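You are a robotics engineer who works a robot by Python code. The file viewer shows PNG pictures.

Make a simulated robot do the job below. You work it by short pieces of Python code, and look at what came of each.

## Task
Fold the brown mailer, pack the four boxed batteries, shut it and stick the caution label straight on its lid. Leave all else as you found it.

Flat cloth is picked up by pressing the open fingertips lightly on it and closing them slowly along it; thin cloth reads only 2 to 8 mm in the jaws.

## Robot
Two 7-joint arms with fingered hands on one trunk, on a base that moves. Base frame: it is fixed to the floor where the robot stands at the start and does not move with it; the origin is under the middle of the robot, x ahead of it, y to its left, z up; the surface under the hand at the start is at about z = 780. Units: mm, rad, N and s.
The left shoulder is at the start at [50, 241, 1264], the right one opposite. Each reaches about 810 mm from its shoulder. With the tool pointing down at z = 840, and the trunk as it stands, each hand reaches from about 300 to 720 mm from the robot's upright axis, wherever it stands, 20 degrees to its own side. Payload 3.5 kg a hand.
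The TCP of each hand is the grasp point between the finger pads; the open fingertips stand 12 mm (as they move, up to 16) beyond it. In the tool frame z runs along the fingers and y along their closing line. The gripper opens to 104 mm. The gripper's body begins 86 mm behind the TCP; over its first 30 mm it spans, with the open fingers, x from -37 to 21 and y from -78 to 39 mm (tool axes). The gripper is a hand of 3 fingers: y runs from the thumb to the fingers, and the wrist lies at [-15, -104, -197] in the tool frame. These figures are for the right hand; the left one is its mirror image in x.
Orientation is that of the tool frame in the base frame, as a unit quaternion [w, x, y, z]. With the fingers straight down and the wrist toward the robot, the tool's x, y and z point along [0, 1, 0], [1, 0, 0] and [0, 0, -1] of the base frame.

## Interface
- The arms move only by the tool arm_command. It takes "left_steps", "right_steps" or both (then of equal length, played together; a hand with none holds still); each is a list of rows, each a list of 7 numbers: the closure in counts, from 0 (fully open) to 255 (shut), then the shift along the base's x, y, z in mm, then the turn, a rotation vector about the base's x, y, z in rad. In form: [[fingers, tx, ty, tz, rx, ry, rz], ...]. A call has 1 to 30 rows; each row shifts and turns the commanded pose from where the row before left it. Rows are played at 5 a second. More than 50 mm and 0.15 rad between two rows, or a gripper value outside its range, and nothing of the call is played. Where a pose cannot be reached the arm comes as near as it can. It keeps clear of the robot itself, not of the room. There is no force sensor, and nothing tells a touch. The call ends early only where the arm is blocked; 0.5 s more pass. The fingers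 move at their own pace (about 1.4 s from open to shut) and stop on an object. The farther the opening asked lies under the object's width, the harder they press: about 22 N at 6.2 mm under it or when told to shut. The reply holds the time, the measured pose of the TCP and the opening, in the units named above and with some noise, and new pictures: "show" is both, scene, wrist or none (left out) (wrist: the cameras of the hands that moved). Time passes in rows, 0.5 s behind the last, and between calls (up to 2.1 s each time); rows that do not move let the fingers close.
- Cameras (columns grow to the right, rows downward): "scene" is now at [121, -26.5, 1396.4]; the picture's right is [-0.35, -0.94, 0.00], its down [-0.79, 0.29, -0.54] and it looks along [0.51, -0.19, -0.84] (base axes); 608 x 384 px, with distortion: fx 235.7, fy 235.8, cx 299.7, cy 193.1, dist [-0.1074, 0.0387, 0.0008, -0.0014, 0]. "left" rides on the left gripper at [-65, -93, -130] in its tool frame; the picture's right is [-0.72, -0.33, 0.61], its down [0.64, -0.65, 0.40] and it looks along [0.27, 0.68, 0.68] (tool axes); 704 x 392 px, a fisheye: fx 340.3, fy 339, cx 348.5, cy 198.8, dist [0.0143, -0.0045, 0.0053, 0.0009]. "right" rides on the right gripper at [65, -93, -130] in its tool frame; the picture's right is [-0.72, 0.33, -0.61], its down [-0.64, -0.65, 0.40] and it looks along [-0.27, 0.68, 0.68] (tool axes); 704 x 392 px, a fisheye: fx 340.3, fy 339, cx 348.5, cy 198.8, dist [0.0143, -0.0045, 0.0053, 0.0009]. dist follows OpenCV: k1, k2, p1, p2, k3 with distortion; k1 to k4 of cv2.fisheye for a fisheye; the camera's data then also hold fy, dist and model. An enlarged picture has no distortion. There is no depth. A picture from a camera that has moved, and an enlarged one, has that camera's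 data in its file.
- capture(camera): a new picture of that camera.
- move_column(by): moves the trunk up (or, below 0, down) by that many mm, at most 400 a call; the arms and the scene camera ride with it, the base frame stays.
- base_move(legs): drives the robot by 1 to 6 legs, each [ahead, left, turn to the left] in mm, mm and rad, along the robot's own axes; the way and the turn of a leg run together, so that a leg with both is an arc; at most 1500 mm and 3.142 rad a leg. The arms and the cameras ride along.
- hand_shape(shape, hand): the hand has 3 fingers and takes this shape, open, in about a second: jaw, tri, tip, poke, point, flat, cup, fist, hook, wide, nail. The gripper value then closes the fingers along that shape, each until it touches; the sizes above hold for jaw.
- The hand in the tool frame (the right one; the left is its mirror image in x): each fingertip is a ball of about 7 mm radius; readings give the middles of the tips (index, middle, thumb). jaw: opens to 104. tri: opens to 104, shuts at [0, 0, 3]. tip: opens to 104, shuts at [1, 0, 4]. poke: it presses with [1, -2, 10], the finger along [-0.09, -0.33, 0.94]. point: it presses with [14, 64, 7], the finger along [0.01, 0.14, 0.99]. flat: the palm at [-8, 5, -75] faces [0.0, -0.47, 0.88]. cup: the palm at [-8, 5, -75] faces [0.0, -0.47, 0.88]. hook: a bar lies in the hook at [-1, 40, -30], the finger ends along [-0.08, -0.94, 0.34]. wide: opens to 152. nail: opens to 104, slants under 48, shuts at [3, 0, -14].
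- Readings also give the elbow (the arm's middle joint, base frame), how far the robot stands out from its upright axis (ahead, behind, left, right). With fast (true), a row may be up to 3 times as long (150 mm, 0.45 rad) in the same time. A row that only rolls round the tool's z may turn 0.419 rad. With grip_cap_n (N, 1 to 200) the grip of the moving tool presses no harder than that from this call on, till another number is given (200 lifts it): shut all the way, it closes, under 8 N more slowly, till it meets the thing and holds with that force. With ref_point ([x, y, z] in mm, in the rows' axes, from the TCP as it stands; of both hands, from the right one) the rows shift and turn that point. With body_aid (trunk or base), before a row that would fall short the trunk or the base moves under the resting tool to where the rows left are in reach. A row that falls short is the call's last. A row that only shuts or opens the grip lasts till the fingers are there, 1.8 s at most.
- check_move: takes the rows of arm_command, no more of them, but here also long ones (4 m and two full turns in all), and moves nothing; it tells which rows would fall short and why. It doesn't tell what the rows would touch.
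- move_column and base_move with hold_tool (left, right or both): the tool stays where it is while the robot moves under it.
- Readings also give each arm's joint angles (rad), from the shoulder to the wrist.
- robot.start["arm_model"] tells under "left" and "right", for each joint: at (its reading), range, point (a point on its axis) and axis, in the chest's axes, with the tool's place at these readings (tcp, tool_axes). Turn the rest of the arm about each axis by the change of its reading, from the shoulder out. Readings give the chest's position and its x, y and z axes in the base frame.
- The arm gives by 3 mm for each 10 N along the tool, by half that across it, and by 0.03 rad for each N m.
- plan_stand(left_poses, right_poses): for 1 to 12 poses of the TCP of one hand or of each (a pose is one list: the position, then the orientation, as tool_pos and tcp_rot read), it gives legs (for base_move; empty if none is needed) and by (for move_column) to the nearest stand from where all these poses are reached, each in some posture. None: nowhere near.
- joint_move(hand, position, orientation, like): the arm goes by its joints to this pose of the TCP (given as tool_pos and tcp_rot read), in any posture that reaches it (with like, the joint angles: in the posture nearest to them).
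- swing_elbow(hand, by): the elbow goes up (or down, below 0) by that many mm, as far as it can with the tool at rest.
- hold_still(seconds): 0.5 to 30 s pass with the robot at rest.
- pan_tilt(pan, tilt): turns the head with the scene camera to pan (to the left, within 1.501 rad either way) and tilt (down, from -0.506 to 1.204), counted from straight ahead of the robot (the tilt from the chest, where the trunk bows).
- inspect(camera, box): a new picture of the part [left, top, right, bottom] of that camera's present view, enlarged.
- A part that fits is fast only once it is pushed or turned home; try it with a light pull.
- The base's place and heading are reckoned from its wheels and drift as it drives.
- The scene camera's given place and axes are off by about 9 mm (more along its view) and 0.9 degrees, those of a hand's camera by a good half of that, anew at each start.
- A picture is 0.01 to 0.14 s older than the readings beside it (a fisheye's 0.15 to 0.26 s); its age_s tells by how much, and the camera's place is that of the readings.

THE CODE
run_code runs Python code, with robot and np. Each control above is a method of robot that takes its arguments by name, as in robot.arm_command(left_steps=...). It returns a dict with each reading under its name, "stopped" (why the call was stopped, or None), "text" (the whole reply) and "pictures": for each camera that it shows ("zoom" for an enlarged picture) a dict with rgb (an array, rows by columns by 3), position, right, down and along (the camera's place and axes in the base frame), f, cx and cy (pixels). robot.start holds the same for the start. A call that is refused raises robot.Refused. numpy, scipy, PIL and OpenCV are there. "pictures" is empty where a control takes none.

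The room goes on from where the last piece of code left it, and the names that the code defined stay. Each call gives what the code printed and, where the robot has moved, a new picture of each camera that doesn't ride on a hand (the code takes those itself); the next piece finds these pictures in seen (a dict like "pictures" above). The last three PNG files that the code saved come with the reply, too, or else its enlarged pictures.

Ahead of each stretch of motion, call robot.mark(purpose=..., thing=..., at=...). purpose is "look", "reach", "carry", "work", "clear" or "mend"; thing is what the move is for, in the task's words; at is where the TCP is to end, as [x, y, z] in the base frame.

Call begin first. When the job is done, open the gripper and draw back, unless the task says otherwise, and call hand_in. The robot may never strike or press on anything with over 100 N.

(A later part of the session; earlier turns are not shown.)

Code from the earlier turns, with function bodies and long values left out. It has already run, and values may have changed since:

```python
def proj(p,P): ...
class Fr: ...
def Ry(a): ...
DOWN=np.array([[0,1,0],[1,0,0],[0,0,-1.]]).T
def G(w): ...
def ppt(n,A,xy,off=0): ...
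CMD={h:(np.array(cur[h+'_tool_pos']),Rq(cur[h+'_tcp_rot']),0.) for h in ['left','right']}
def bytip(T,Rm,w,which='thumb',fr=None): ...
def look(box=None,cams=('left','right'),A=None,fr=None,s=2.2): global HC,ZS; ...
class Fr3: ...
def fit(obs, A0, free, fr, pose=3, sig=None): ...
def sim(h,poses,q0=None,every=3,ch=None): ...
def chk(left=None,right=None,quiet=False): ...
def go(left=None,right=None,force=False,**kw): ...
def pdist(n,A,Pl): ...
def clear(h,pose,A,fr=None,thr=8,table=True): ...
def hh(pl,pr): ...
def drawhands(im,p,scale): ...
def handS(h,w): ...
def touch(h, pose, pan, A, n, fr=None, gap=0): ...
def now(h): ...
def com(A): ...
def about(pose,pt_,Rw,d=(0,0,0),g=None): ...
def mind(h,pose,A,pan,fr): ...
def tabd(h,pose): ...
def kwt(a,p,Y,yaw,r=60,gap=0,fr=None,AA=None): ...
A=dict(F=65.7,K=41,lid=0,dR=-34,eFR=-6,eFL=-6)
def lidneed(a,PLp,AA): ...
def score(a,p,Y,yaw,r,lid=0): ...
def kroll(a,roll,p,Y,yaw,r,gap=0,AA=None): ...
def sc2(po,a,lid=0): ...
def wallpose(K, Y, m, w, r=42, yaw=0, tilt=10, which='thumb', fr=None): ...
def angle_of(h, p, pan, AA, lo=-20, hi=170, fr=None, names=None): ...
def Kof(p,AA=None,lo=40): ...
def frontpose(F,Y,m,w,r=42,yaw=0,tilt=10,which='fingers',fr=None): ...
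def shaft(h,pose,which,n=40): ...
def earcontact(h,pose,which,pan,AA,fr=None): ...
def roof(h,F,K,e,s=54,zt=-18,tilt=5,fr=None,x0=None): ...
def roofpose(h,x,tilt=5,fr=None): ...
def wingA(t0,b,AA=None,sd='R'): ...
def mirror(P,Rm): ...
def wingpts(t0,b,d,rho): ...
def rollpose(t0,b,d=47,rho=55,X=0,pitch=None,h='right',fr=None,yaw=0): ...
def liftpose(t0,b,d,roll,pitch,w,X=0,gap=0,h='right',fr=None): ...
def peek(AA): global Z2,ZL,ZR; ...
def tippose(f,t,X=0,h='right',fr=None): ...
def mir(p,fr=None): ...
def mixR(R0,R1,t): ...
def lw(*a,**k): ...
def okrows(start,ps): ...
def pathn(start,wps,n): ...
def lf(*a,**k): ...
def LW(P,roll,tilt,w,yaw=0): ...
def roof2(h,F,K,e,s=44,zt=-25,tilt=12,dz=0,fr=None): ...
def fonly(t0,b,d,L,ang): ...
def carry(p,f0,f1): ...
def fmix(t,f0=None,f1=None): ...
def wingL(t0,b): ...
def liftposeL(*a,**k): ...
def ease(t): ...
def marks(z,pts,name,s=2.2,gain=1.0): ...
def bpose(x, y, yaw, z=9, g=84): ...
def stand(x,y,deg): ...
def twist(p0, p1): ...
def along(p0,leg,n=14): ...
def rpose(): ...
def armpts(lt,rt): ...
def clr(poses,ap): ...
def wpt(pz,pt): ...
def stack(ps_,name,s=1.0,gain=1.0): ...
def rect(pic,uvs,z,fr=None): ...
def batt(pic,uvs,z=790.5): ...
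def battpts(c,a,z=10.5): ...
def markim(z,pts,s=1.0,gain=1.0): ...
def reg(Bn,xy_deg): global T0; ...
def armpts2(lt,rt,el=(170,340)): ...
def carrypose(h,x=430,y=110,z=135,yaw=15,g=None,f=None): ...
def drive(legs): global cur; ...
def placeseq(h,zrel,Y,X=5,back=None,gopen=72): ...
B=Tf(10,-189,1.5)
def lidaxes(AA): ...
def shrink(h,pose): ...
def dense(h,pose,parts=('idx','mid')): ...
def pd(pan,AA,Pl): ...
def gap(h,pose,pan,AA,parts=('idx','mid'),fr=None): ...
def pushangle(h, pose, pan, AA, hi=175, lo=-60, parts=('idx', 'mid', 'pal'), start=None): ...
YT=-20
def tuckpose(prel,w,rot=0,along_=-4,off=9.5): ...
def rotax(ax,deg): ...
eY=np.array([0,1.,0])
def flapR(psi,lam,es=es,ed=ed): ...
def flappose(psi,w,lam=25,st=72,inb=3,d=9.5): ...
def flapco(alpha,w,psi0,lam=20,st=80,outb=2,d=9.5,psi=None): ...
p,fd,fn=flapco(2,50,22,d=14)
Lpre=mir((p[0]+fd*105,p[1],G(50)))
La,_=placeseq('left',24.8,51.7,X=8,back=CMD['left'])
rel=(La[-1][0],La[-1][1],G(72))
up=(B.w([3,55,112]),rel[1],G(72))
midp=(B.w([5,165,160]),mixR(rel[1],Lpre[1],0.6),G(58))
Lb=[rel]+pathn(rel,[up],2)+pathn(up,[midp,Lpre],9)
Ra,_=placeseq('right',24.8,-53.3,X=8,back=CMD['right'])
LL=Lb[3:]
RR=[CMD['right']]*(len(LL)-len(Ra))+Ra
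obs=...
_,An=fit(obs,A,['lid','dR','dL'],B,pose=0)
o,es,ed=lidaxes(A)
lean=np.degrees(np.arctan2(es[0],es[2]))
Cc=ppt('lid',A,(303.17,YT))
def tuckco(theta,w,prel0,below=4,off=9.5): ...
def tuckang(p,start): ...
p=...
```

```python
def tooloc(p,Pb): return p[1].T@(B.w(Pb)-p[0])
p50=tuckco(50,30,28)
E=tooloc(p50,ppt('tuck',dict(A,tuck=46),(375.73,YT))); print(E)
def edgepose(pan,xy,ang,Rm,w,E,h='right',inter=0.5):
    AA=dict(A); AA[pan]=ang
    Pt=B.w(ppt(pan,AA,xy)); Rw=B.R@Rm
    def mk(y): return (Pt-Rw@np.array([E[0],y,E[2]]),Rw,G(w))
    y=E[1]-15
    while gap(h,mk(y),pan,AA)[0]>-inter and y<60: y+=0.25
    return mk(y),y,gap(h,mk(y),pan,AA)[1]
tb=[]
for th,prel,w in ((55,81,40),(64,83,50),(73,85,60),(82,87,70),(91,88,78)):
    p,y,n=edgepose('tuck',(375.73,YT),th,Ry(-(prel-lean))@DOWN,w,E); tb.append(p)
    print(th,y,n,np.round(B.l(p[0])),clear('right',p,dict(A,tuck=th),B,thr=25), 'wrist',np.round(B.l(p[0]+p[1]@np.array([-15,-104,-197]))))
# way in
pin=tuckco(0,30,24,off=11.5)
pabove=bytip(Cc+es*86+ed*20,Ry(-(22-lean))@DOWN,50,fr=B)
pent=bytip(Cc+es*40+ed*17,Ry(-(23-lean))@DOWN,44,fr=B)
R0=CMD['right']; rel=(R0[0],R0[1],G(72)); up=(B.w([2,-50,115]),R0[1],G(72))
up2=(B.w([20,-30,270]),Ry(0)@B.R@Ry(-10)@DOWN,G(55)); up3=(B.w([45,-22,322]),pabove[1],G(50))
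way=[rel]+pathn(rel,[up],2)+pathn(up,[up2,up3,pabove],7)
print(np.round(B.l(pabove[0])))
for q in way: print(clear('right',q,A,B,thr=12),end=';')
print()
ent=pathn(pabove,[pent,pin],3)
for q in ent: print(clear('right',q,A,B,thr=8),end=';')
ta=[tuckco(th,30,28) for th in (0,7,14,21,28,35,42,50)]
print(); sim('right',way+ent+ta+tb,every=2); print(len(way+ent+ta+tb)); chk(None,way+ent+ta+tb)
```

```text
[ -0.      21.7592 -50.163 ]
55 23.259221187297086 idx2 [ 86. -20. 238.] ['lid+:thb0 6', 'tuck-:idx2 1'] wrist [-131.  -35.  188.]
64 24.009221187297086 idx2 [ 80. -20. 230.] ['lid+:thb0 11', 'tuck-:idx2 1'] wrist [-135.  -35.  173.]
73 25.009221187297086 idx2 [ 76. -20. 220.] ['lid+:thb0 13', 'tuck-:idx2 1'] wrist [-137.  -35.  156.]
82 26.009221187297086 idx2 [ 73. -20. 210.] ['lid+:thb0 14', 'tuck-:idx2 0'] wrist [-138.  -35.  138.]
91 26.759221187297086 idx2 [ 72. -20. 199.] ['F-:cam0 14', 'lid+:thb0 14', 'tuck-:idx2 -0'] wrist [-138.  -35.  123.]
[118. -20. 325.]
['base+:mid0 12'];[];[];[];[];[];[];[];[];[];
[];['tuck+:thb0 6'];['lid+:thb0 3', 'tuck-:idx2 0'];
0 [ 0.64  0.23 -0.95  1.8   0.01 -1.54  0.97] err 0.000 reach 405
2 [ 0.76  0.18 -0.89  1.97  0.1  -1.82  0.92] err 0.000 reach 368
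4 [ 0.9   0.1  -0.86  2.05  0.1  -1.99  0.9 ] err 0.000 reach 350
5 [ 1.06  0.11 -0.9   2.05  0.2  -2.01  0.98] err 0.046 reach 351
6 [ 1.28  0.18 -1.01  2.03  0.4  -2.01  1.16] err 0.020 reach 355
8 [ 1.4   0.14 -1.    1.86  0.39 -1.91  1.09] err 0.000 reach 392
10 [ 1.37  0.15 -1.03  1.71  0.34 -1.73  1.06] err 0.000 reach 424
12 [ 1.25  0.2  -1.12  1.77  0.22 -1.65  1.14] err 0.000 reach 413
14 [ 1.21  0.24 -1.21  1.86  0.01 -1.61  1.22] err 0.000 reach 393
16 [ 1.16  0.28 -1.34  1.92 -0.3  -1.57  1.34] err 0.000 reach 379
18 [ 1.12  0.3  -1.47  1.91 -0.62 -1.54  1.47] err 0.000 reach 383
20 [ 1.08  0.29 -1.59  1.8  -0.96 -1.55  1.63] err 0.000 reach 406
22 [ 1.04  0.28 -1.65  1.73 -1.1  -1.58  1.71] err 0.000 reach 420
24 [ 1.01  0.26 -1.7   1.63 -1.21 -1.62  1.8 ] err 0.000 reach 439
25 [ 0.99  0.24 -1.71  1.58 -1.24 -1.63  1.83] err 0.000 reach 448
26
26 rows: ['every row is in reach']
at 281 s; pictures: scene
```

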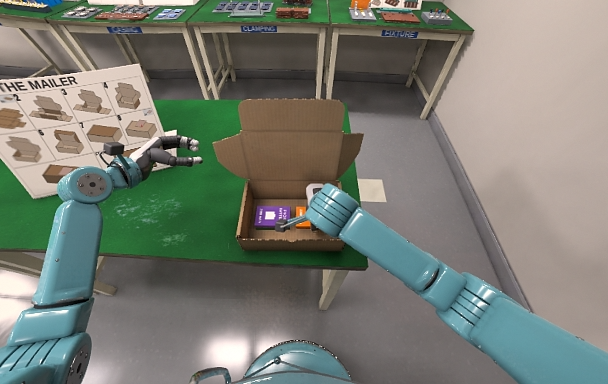

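```python
up2=(B.w([22,-30,262]),B.R@Ry(-24)@DOWN,G(55)); up3=(B.w([52,-22,318]),B.R@Ry(-24)@DOWN,G(50))
way=[rel]+pathn(rel,[up],2)+pathn(up,[up2,up3,pabove],7)
for q in way: print(clear('right',q,A,B,thr=12),end=';')
sim('right',way,every=2)
if chk(None,way+ent):
    robot.mark(purpose='clear',thing='orange boxed battery',at=[float(v) for v in up[0]])
    r=go(None,way[:3])
    robot.mark(purpose='reach',thing='tuck flap of the mailer lid',at=[float(v) for v in pin[0]])
    r=go(None,way[3:]+ent[:2],grip_cap_n=200)
    look([150,40,450,260],['left','right'],A,B)
```

```text
['base+:mid0 12'];[];[];[];[];[];[];[];[];[];0 [ 0.64  0.23 -0.95  1.8   0.01 -1.54  0.97] err 0.000 reach 405
2 [ 0.76  0.18 -0.89  1.97  0.1  -1.82  0.92] err 0.000 reach 368
4 [ 0.87  0.14 -0.94  2.12 -0.03 -1.92  0.93] err 0.000 reach 335
6 [ 1.01  0.1  -0.95  2.15 -0.11 -1.96  0.91] err 0.000 reach 327
8 [ 1.17  0.   -0.81  1.91  0.02 -1.93  0.82] err 0.000 reach 381
9 [ 1.25 -0.03 -0.74  1.67  0.11 -1.83  0.76] err 0.000 reach 432
13 rows: ['every row is in reach']
left B [105.2 232.8 158. ] err [ 0.6 -0.4  1.1] rot [ 0.1  0.1 -0.1] open 49.9 q [ 0.32  0.4   0.1   1.78  0.99 -0.95  0.84]
   tips [[136.8, 240.7, 158.0], [133.0, 246.2, 142.4], [75.9, 217.1, 160.3]]
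right B [  0.4 -49.9 113. ] err [-1.6  0.1 -2. ] rot [-0.1 -0.2  0. ] open 73.0 q [ 0.78  0.2  -0.92  1.98  0.12 -1.81  0.96]
   tips [[43.3, -44.3, 108.6], [43.2, -61.0, 109.3], [-43.1, -49.9, 109.5]]
left B [105.  232.7 158. ] err [ 0.4 -0.6  1.1] rot [ 0.1  0.1 -0.1] open 49.9 q [ 0.32  0.4   0.1   1.78  0.99 -0.95  0.84]
   tips [[136.6, 240.6, 158.0], [132.8, 246.1, 142.4], [75.8, 216.9, 160.3]]
right B [112.  -17.9 263.6] err [ 0.7  2.1 -0.2] rot [-0.   0.1 -0.2] open 35.8 q [ 1.31  0.17 -1.08  1.74  0.28 -1.7   1.1 ]
   tips [[135.9, -11.5, 266.5], [137.8, -29.0, 267.7], [91.7, -16.9, 255.6]]
at 285 s; pictures: scene, a.png, b.png, c.png
```

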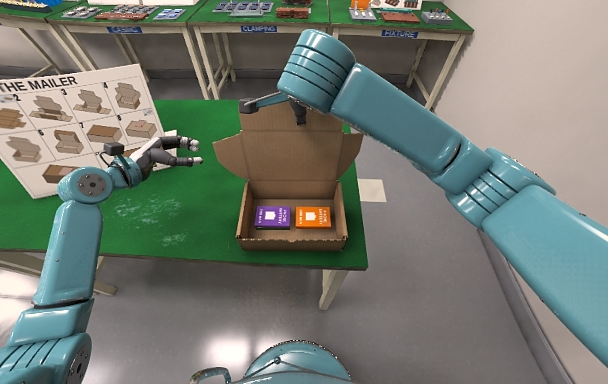

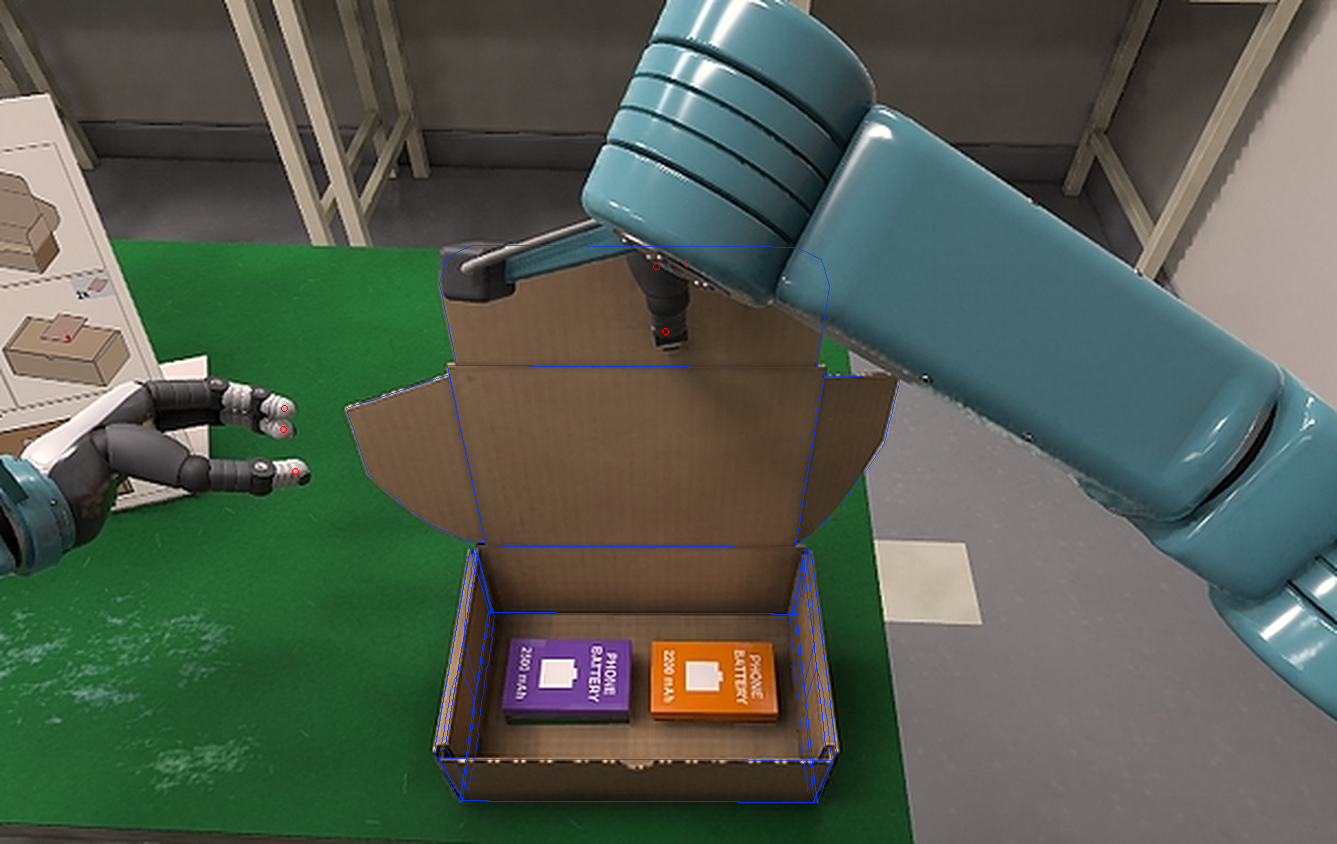

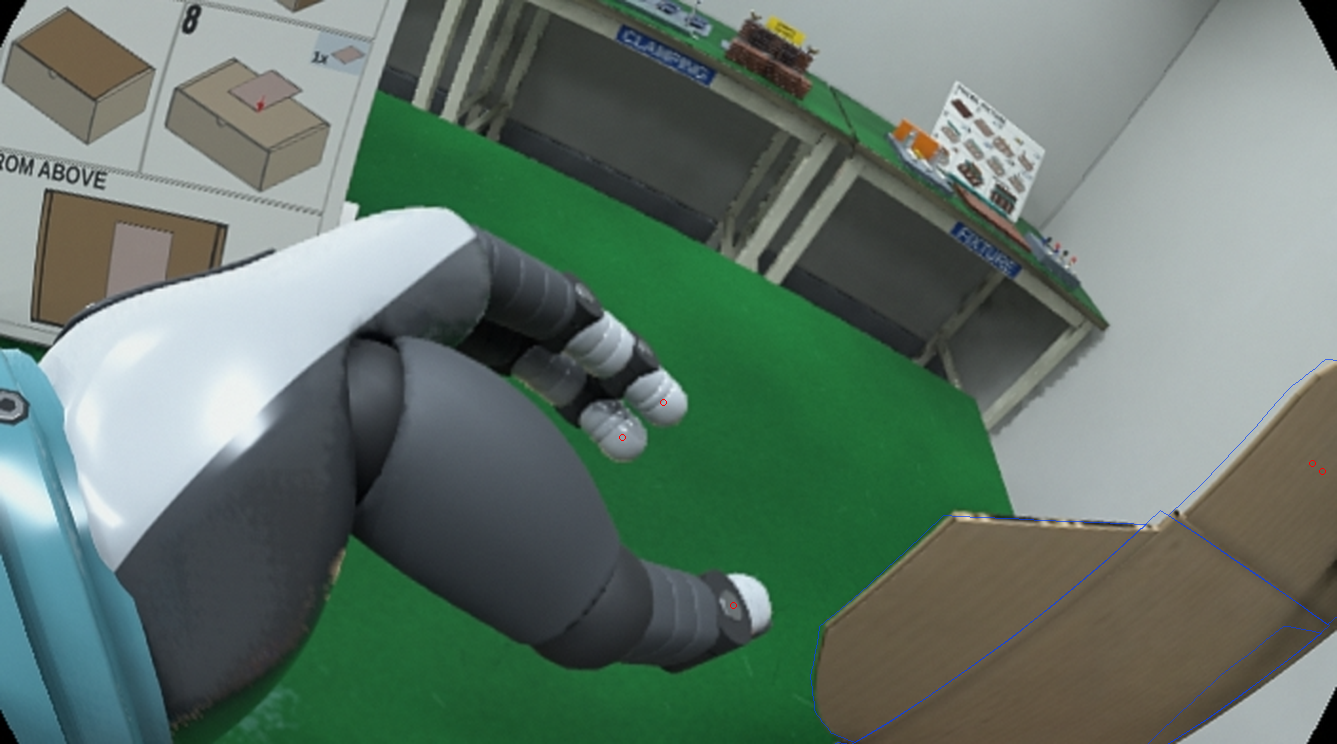

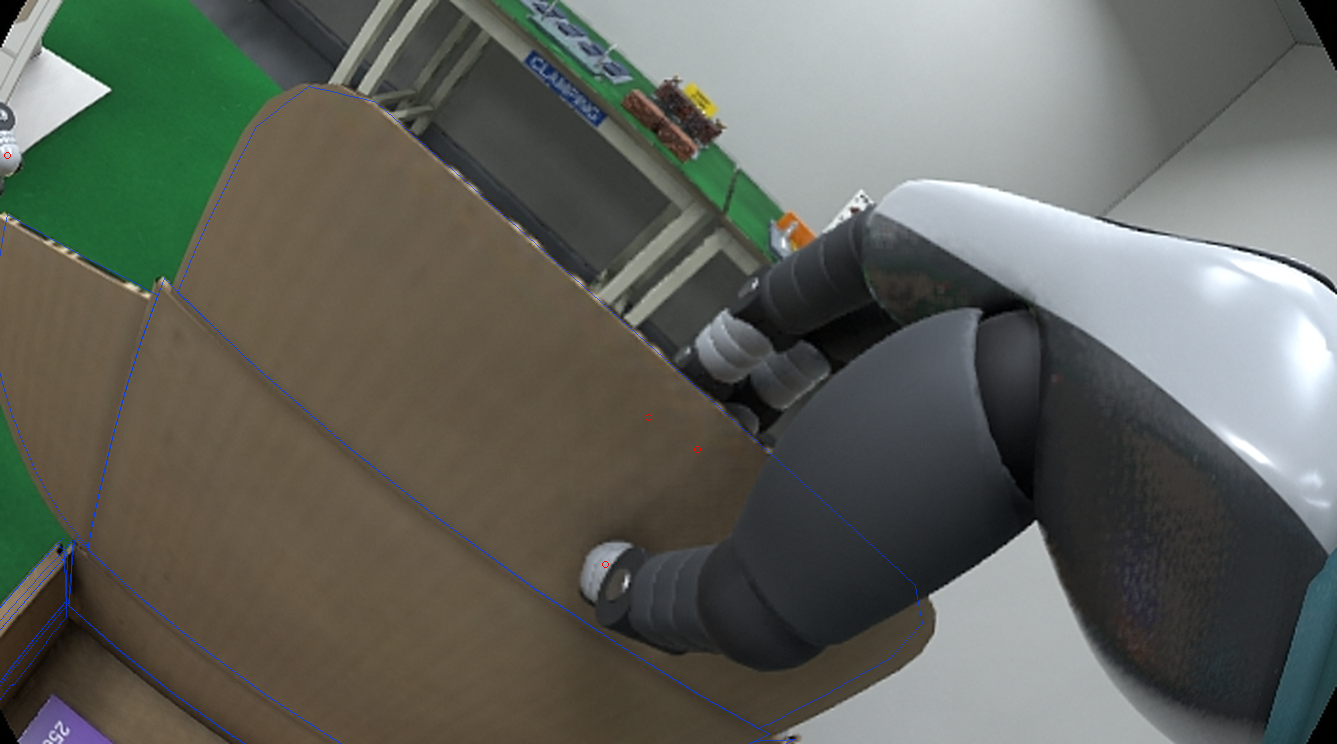

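```python
robot.mark(purpose='work',thing='tuck flap of the mailer lid',at=[float(v) for v in tb[-1][0]])
r=go(None,ent[2:]+ta[:6])
A2=dict(A,tuck=33)
look([150,40,450,260],['left','right'],A2,B)
```

```text
left B [104.9 232.8 158. ] err [ 0.3 -0.5  1.1] rot [ 0.1  0.1 -0.1] open 49.9 q [ 0.32  0.4   0.1   1.78  0.99 -0.95  0.84]
   tips [[136.5, 240.7, 158.0], [132.7, 246.1, 142.4], [75.6, 217.0, 160.3]]
right B [ 96.2 -19.6 247.4] err [-2.1  0.4  3.6] rot [ 0.1  0.1 -0.1] open 26.3 q [ 1.12  0.29 -1.46  1.91 -0.62 -1.55  1.46]
   tips [[111.0, -14.3, 261.6], [110.7, -31.1, 262.1], [87.0, -19.1, 228.7]]
at 287 s; pictures: scene, a.png, b.png, c.png
```

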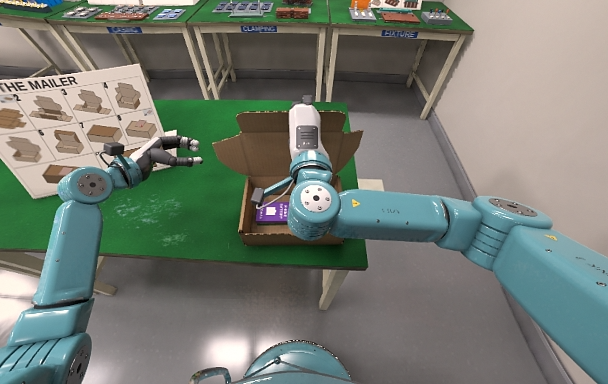

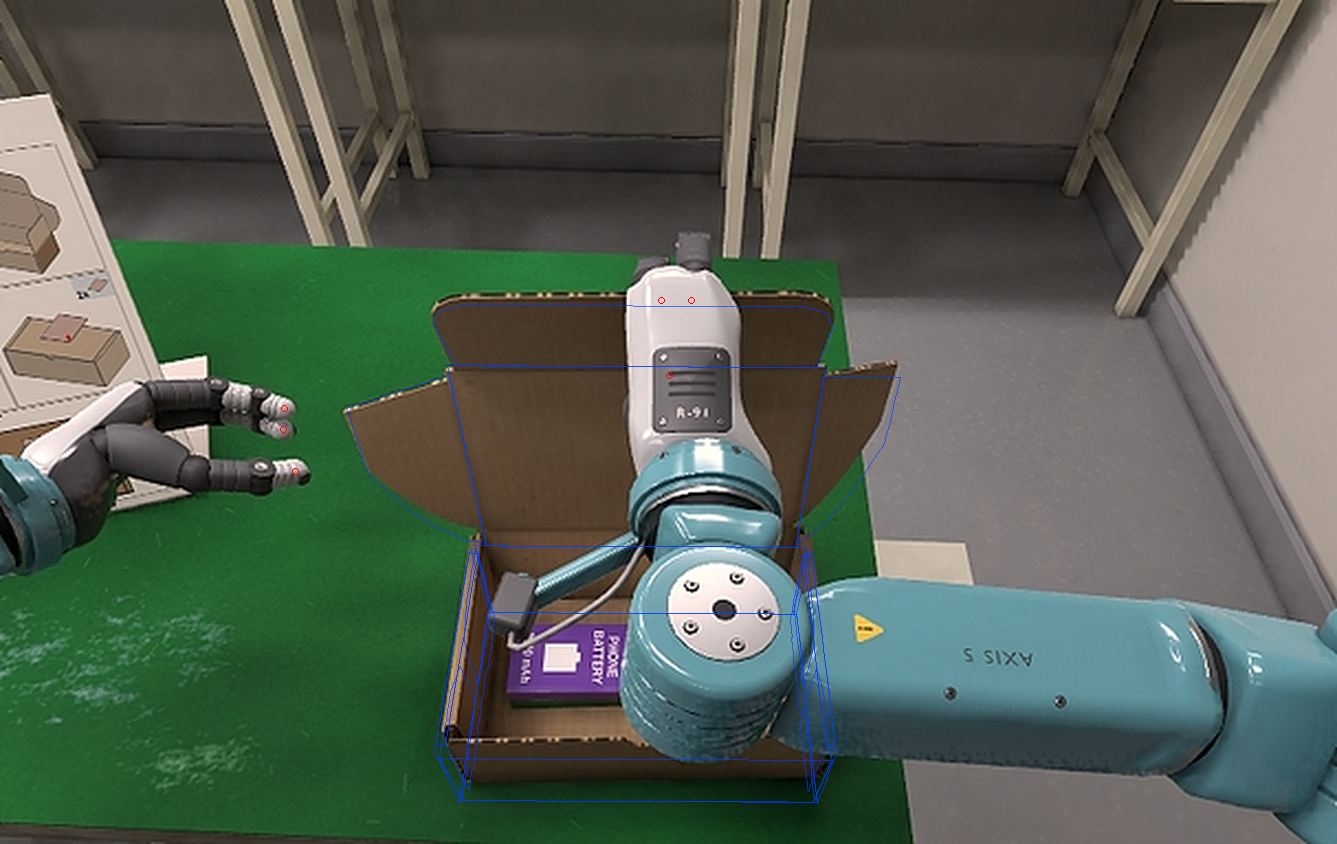

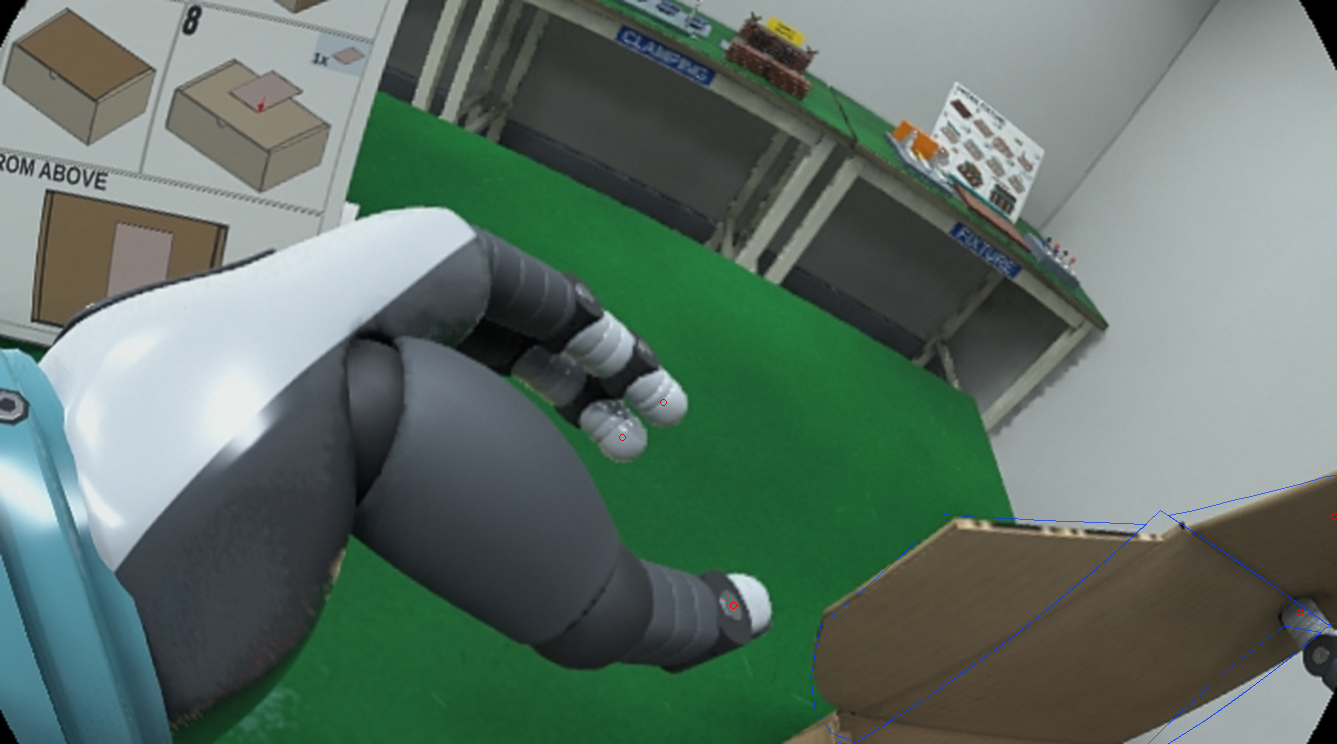

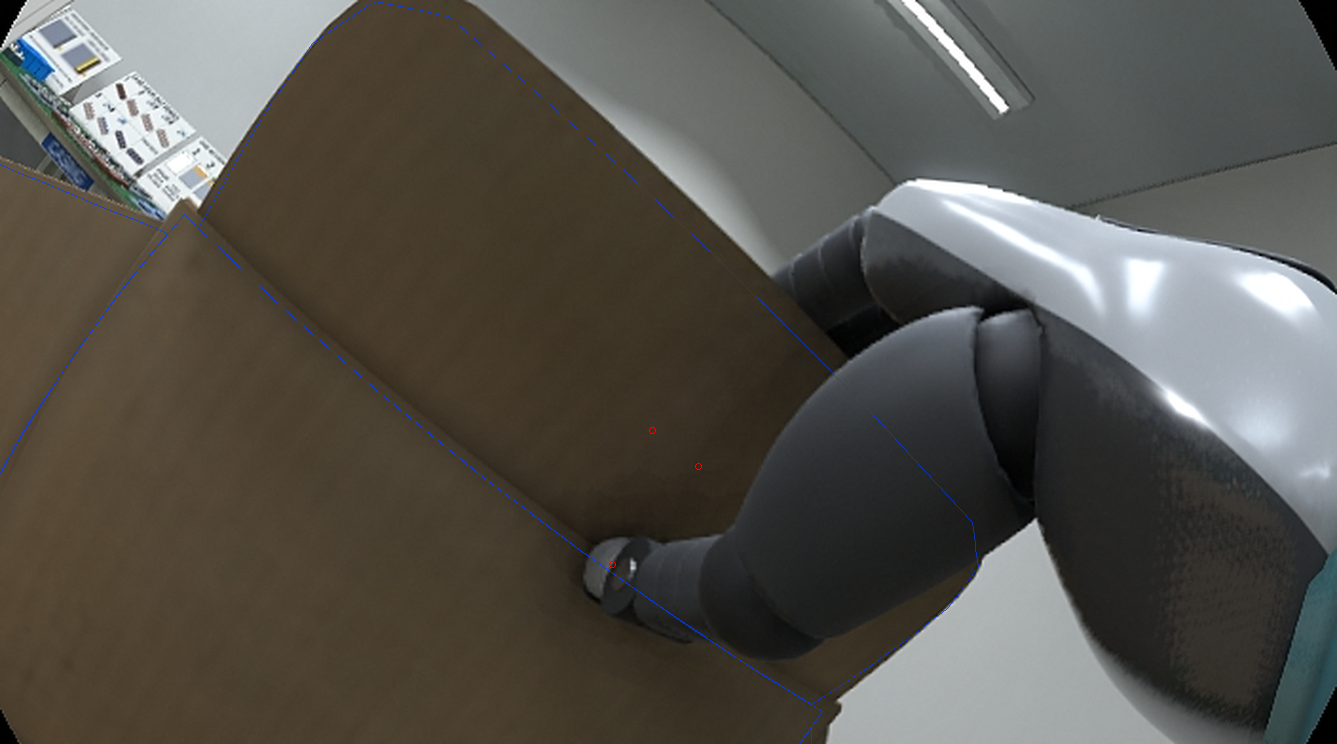

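```python
obs=[(ZS,2.2,'lid',(303.17,110.83),(447,368)),(ZS,2.2,'lid',(303.17,-110.83),(828,369)),(ZS,2.2,'F',(-154.07,118.29),(447,740)),
     (ZS,2.2,'dL',(272.85,177.9),(344,410)),(ZS,2.2,'dR',(272.85,-177.9),(897,361)),(ZS,2.2,'base',(-77.5,119),(466,783)),(ZS,2.2,'base',(-77.5,-119),(815,784)),
     (ZS,2.2,'K',(154.57,118.29),(476,530)),(ZS,2.2,'tuck',(375.73,84.5),(468,294)),(ZS,2.2,'tuck',(375.73,-84.5),(797,294)),
     (HC['left'],1.9,'lid',(303.17,110.83),(1183,523)),(HC['left'],1.9,'dL',(272.85,177.9),(958,522)),(HC['left'],1.9,'dL',(220.67,177.9),(826,613)),(HC['left'],1.9,'dL',(297.2,110.83),(1163,538)),
     (HC['right'],1.9,'lid',(303.17,110.83),(187,198)),(HC['right'],1.9,'lid',(303.17,-110.83),(840,708))]
Bn,An=fit(obs,dict(A,tuck=25),['lid','K','tuck'],B)
print(np.round(B.l(Bn.o),1))
look([150,40,450,260],['left','right'],An,Bn)
```

```text
res [2.1 2.4 0.5 3.3 6.8 2.6 2.9 3.  1.1 1.2 6.3 3.6 1.9 5.1 5.2 6.9]
pose in T [  23.8 -189.6    0. ] yaw 2.2 pitch,roll [0. 0.] {'F': 86.5, 'K': 85.1, 'lid': 5.6, 'dR': -32.0, 'eFR': 90.0, 'eFL': 90.0, 'eKR': 90.0, 'oR': 90.0, 'tR': 90.0, 'iR': 90.0, 'eKL': 90.0, 'oL': 90.0, 'tL': 90.0, 'iL': 90.0, 'dL': 0.5, 'tuck': 19.1}
[13.8 -1.   0. ]
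at 287 s; pictures: a.png, b.png, c.png
```

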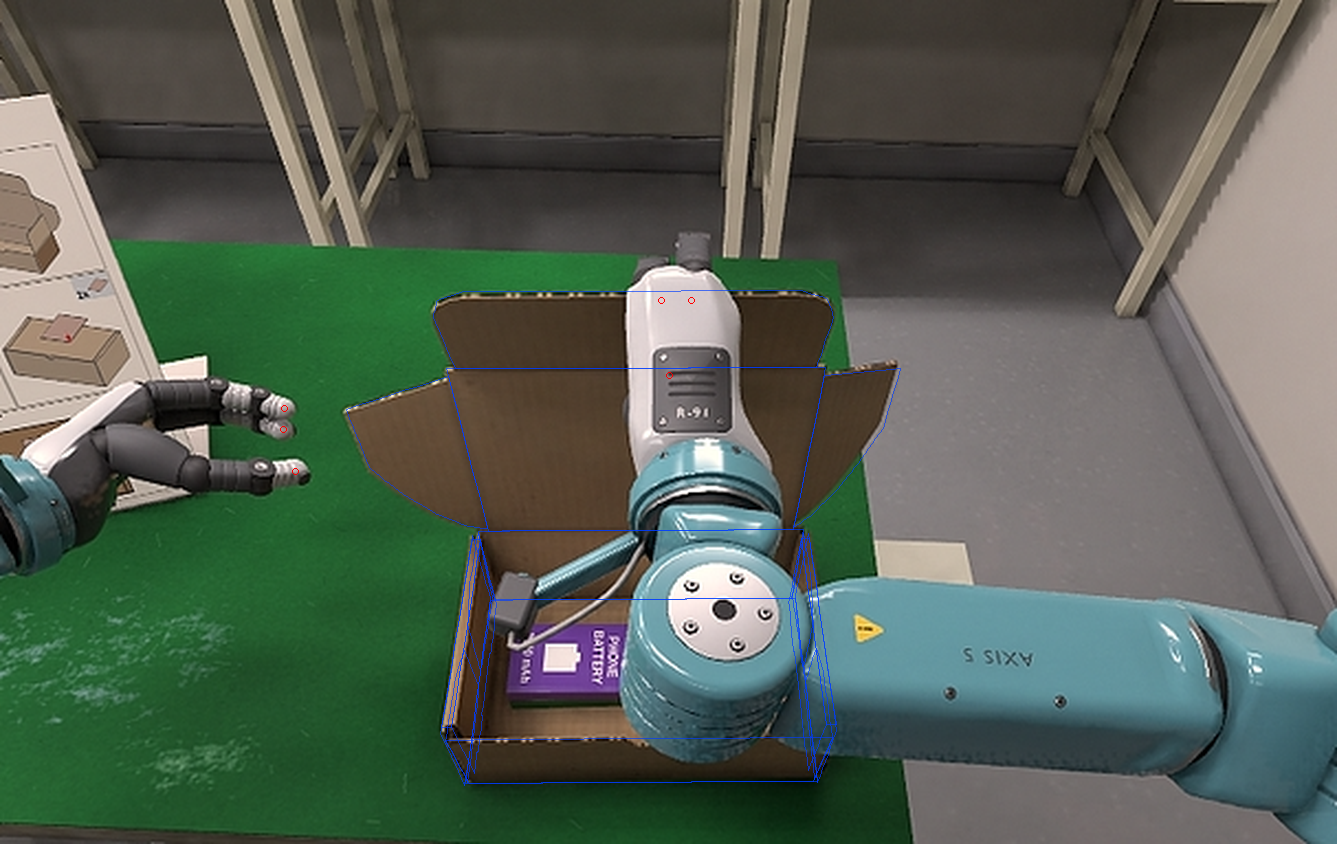

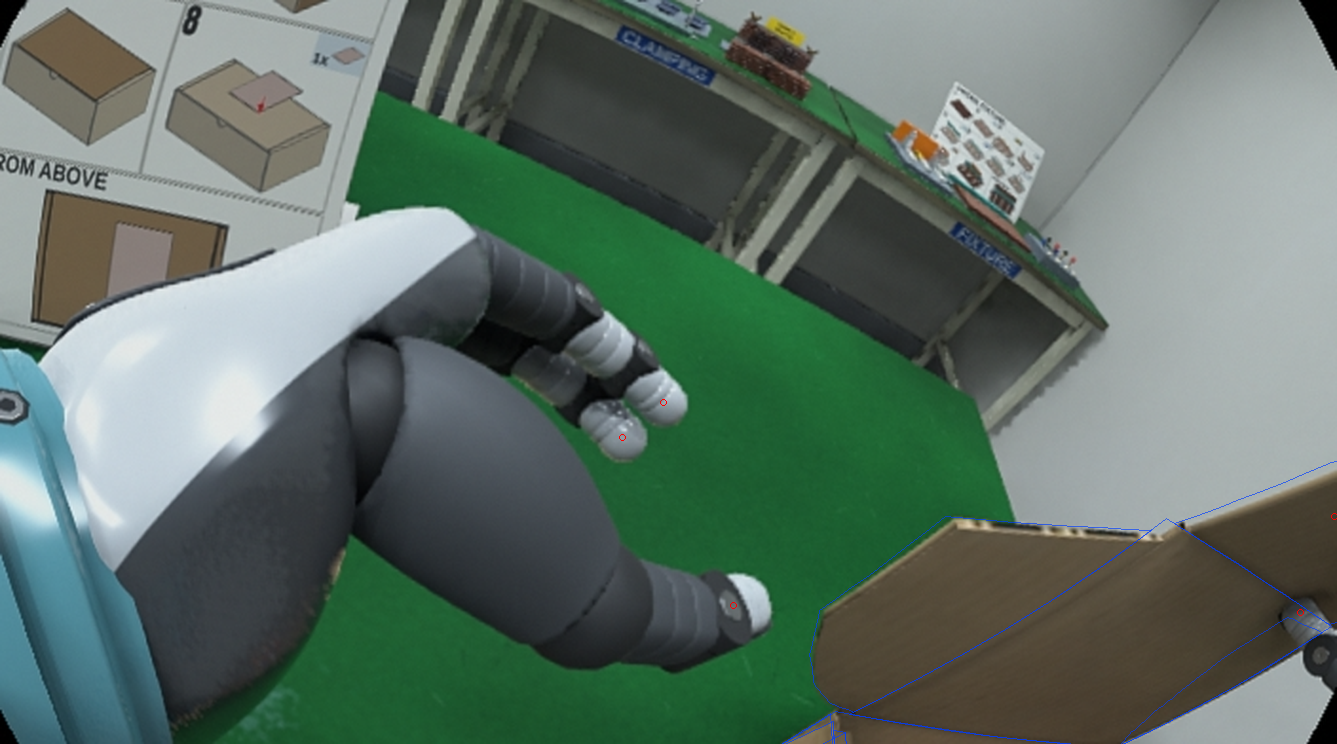

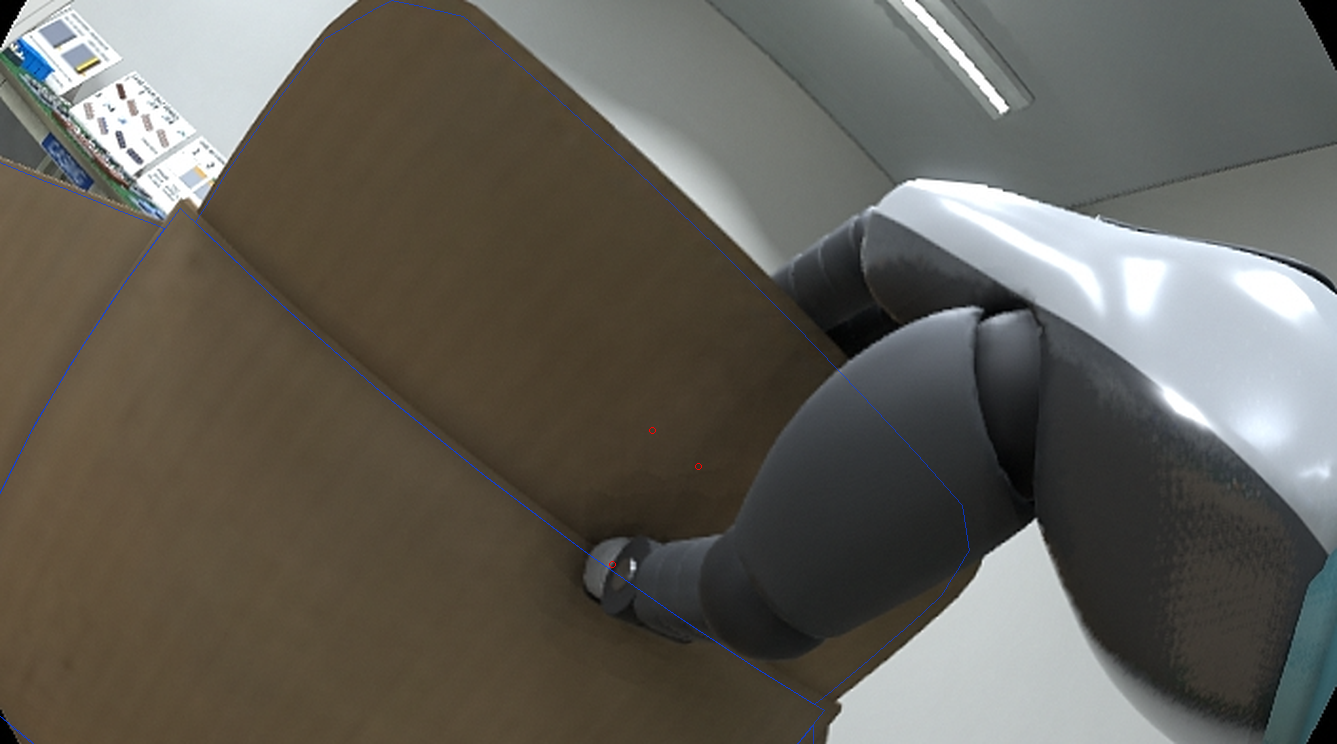

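```python
def asFr(f):
    return Fr(np.array([f.o[0],f.o[1],780.]),f.yaw)
B=asFr(Bn); A={k:float(v) for k,v in An.items()}; A['lid']+=0.4
o,es,ed=lidaxes(A); lean=np.degrees(np.arctan2(es[0],es[2])); flapR.__defaults__=(es,ed)
Cc=ppt('lid',A,(303.17,YT)); print(lean,Cc)
pm=now('right'); pm=(pm[0],pm[1],G(26.3))
print(tooloc(pm,ppt('tuck',A,(375.73,YT))),gap('right',pm,'tuck',A),gap('right',pm,'lid',A,('thb',)),tuckang(pm,40))
print(B.l(CMD['right'][0]),np.round(B.R.T@CMD['right'][1],2), tuckang(CMD['right'],45))
for th in (28,35,42,49):
    p=tuckco(th,28,30); print(th,np.round(B.l(p[0]),1),tuckang(p,th+15),np.round(tooloc(p,ppt('tuck',dict(A,tuck=th-5),(375.73,YT))),1))
```

```text
-1.1624240863369255 [ 81.0699 -20.     226.5282]
[ -0.5787  25.1918 -47.756 ] (-3.5668555850591472, 'idx2') (-1.7095042046033715, 'thb0') (22.5, 'idx2')
[ 84.2316 -20.0682 243.7978] [[ 0.01  0.54  0.84]
 [ 1.   -0.01 -0.01]
 [ 0.    0.84 -0.54]] (25.0, 'idx2')
28 [ 80.4 -20.  242.8] (29.5, 'idx2') [ -0.   28.  -50.5]
35 [ 77.8 -20.  243.7] (36.0, 'idx2') [ -0.   27.3 -49.5]
42 [ 75.2 -20.  244.3] (42.0, 'idx2') [  0.   26.4 -48.6]
49 [ 72.5 -20.  244.2] (48.0, 'idx2') [  0.   25.7 -47.9]
at 287 s; pictures: none, as the robot has not moved
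```

```python
ta2=[tuckco(th,28,30,off=8.5) for th in (33,40,47,53)]
E=tooloc(ta2[-1],ppt('tuck',dict(A,tuck=47),(375.73,YT))); print(E,gap('right',ta2[-1],'tuck',dict(A,tuck=47)))
tb=[]
for th,prel,w in ((56,84,38),(65,85,48),(74,86,60),(83,87,72),(92,88,82)):
    p,y,n=edgepose('tuck',(375.73,YT),th,Ry(-(prel-lean))@DOWN,w,E,inter=4.5); tb.append(p)
    print(th,y,n,np.round(B.l(p[0])),clear('right',p,dict(A,tuck=th),B,thr=25), 'wrist',np.round(B.l(p[0]+p[1]@np.array([-15,-104,-197]))))
print([np.round(B.l(p[0])) for p in ta2])
if chk(None,ta2+tb):
    r=go(None,ta2+tb[:2])
    look([150,40,450,260],['left','right'],dict(A,tuck=65),B)
```

```text
[  0.      27.1347 -47.9347] (-5.2899701383597, 'idx2')
56 27.384744433118325 idx2 [ 66. -20. 235.] ['lid+:thb0 7', 'tuck-:idx2 -4'] wrist [-140.  -35.  148.]
65 28.384744433118325 idx2 [ 61. -20. 224.] ['lid+:thb0 12', 'tuck-:idx2 -4'] wrist [-143.  -35.  134.]
74 29.634744433118325 idx2 [ 57. -20. 213.] ['F-:cam0 15', 'lid+:thb0 15', 'tuck-:idx2 -4'] wrist [-145.  -35.  119.]
83 30.884744433118325 idx2 [ 56. -20. 202.] ['F-:cam0 2', 'lid+:thb0 17', 'tuck-:idx2 -4'] wrist [-144.  -35.  104.]
92 32.13474443311833 idx2 [ 56. -20. 190.] ['F-:cam0 -11', 'lid+:mid0 15', 'tuck-:idx2 -5'] wrist [-142.  -35.   89.]
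[array([ 80., -20., 243.]), array([ 77., -20., 243.]), array([ 74., -20., 243.]), array([ 72., -20., 243.])]
9 rows: ['every row is in reach']
left B [ 94.  232.6 158.1] err [ 0.3 -0.5  1.2] rot [ 0.1  0.1 -0.1] open 49.9 q [ 0.32  0.4   0.1   1.78  0.99 -0.95  0.84]
   tips [[125.7, 240.1, 158.1], [122.0, 245.6, 142.5], [64.5, 217.2, 160.4]]
right B [ 58.7 -19.1 225.3] err [-1.9  0.9  1. ] rot [ 0.4 -0.1  0.2] open 49.9 q [ 1.03  0.25 -1.71  1.61 -1.27 -1.63  1.84]
   tips [[64.8, -12.9, 261.5], [64.5, -30.7, 256.0], [60.0, -19.4, 192.4]]
at 289 s; pictures: scene, a.png, b.png, c.png
```

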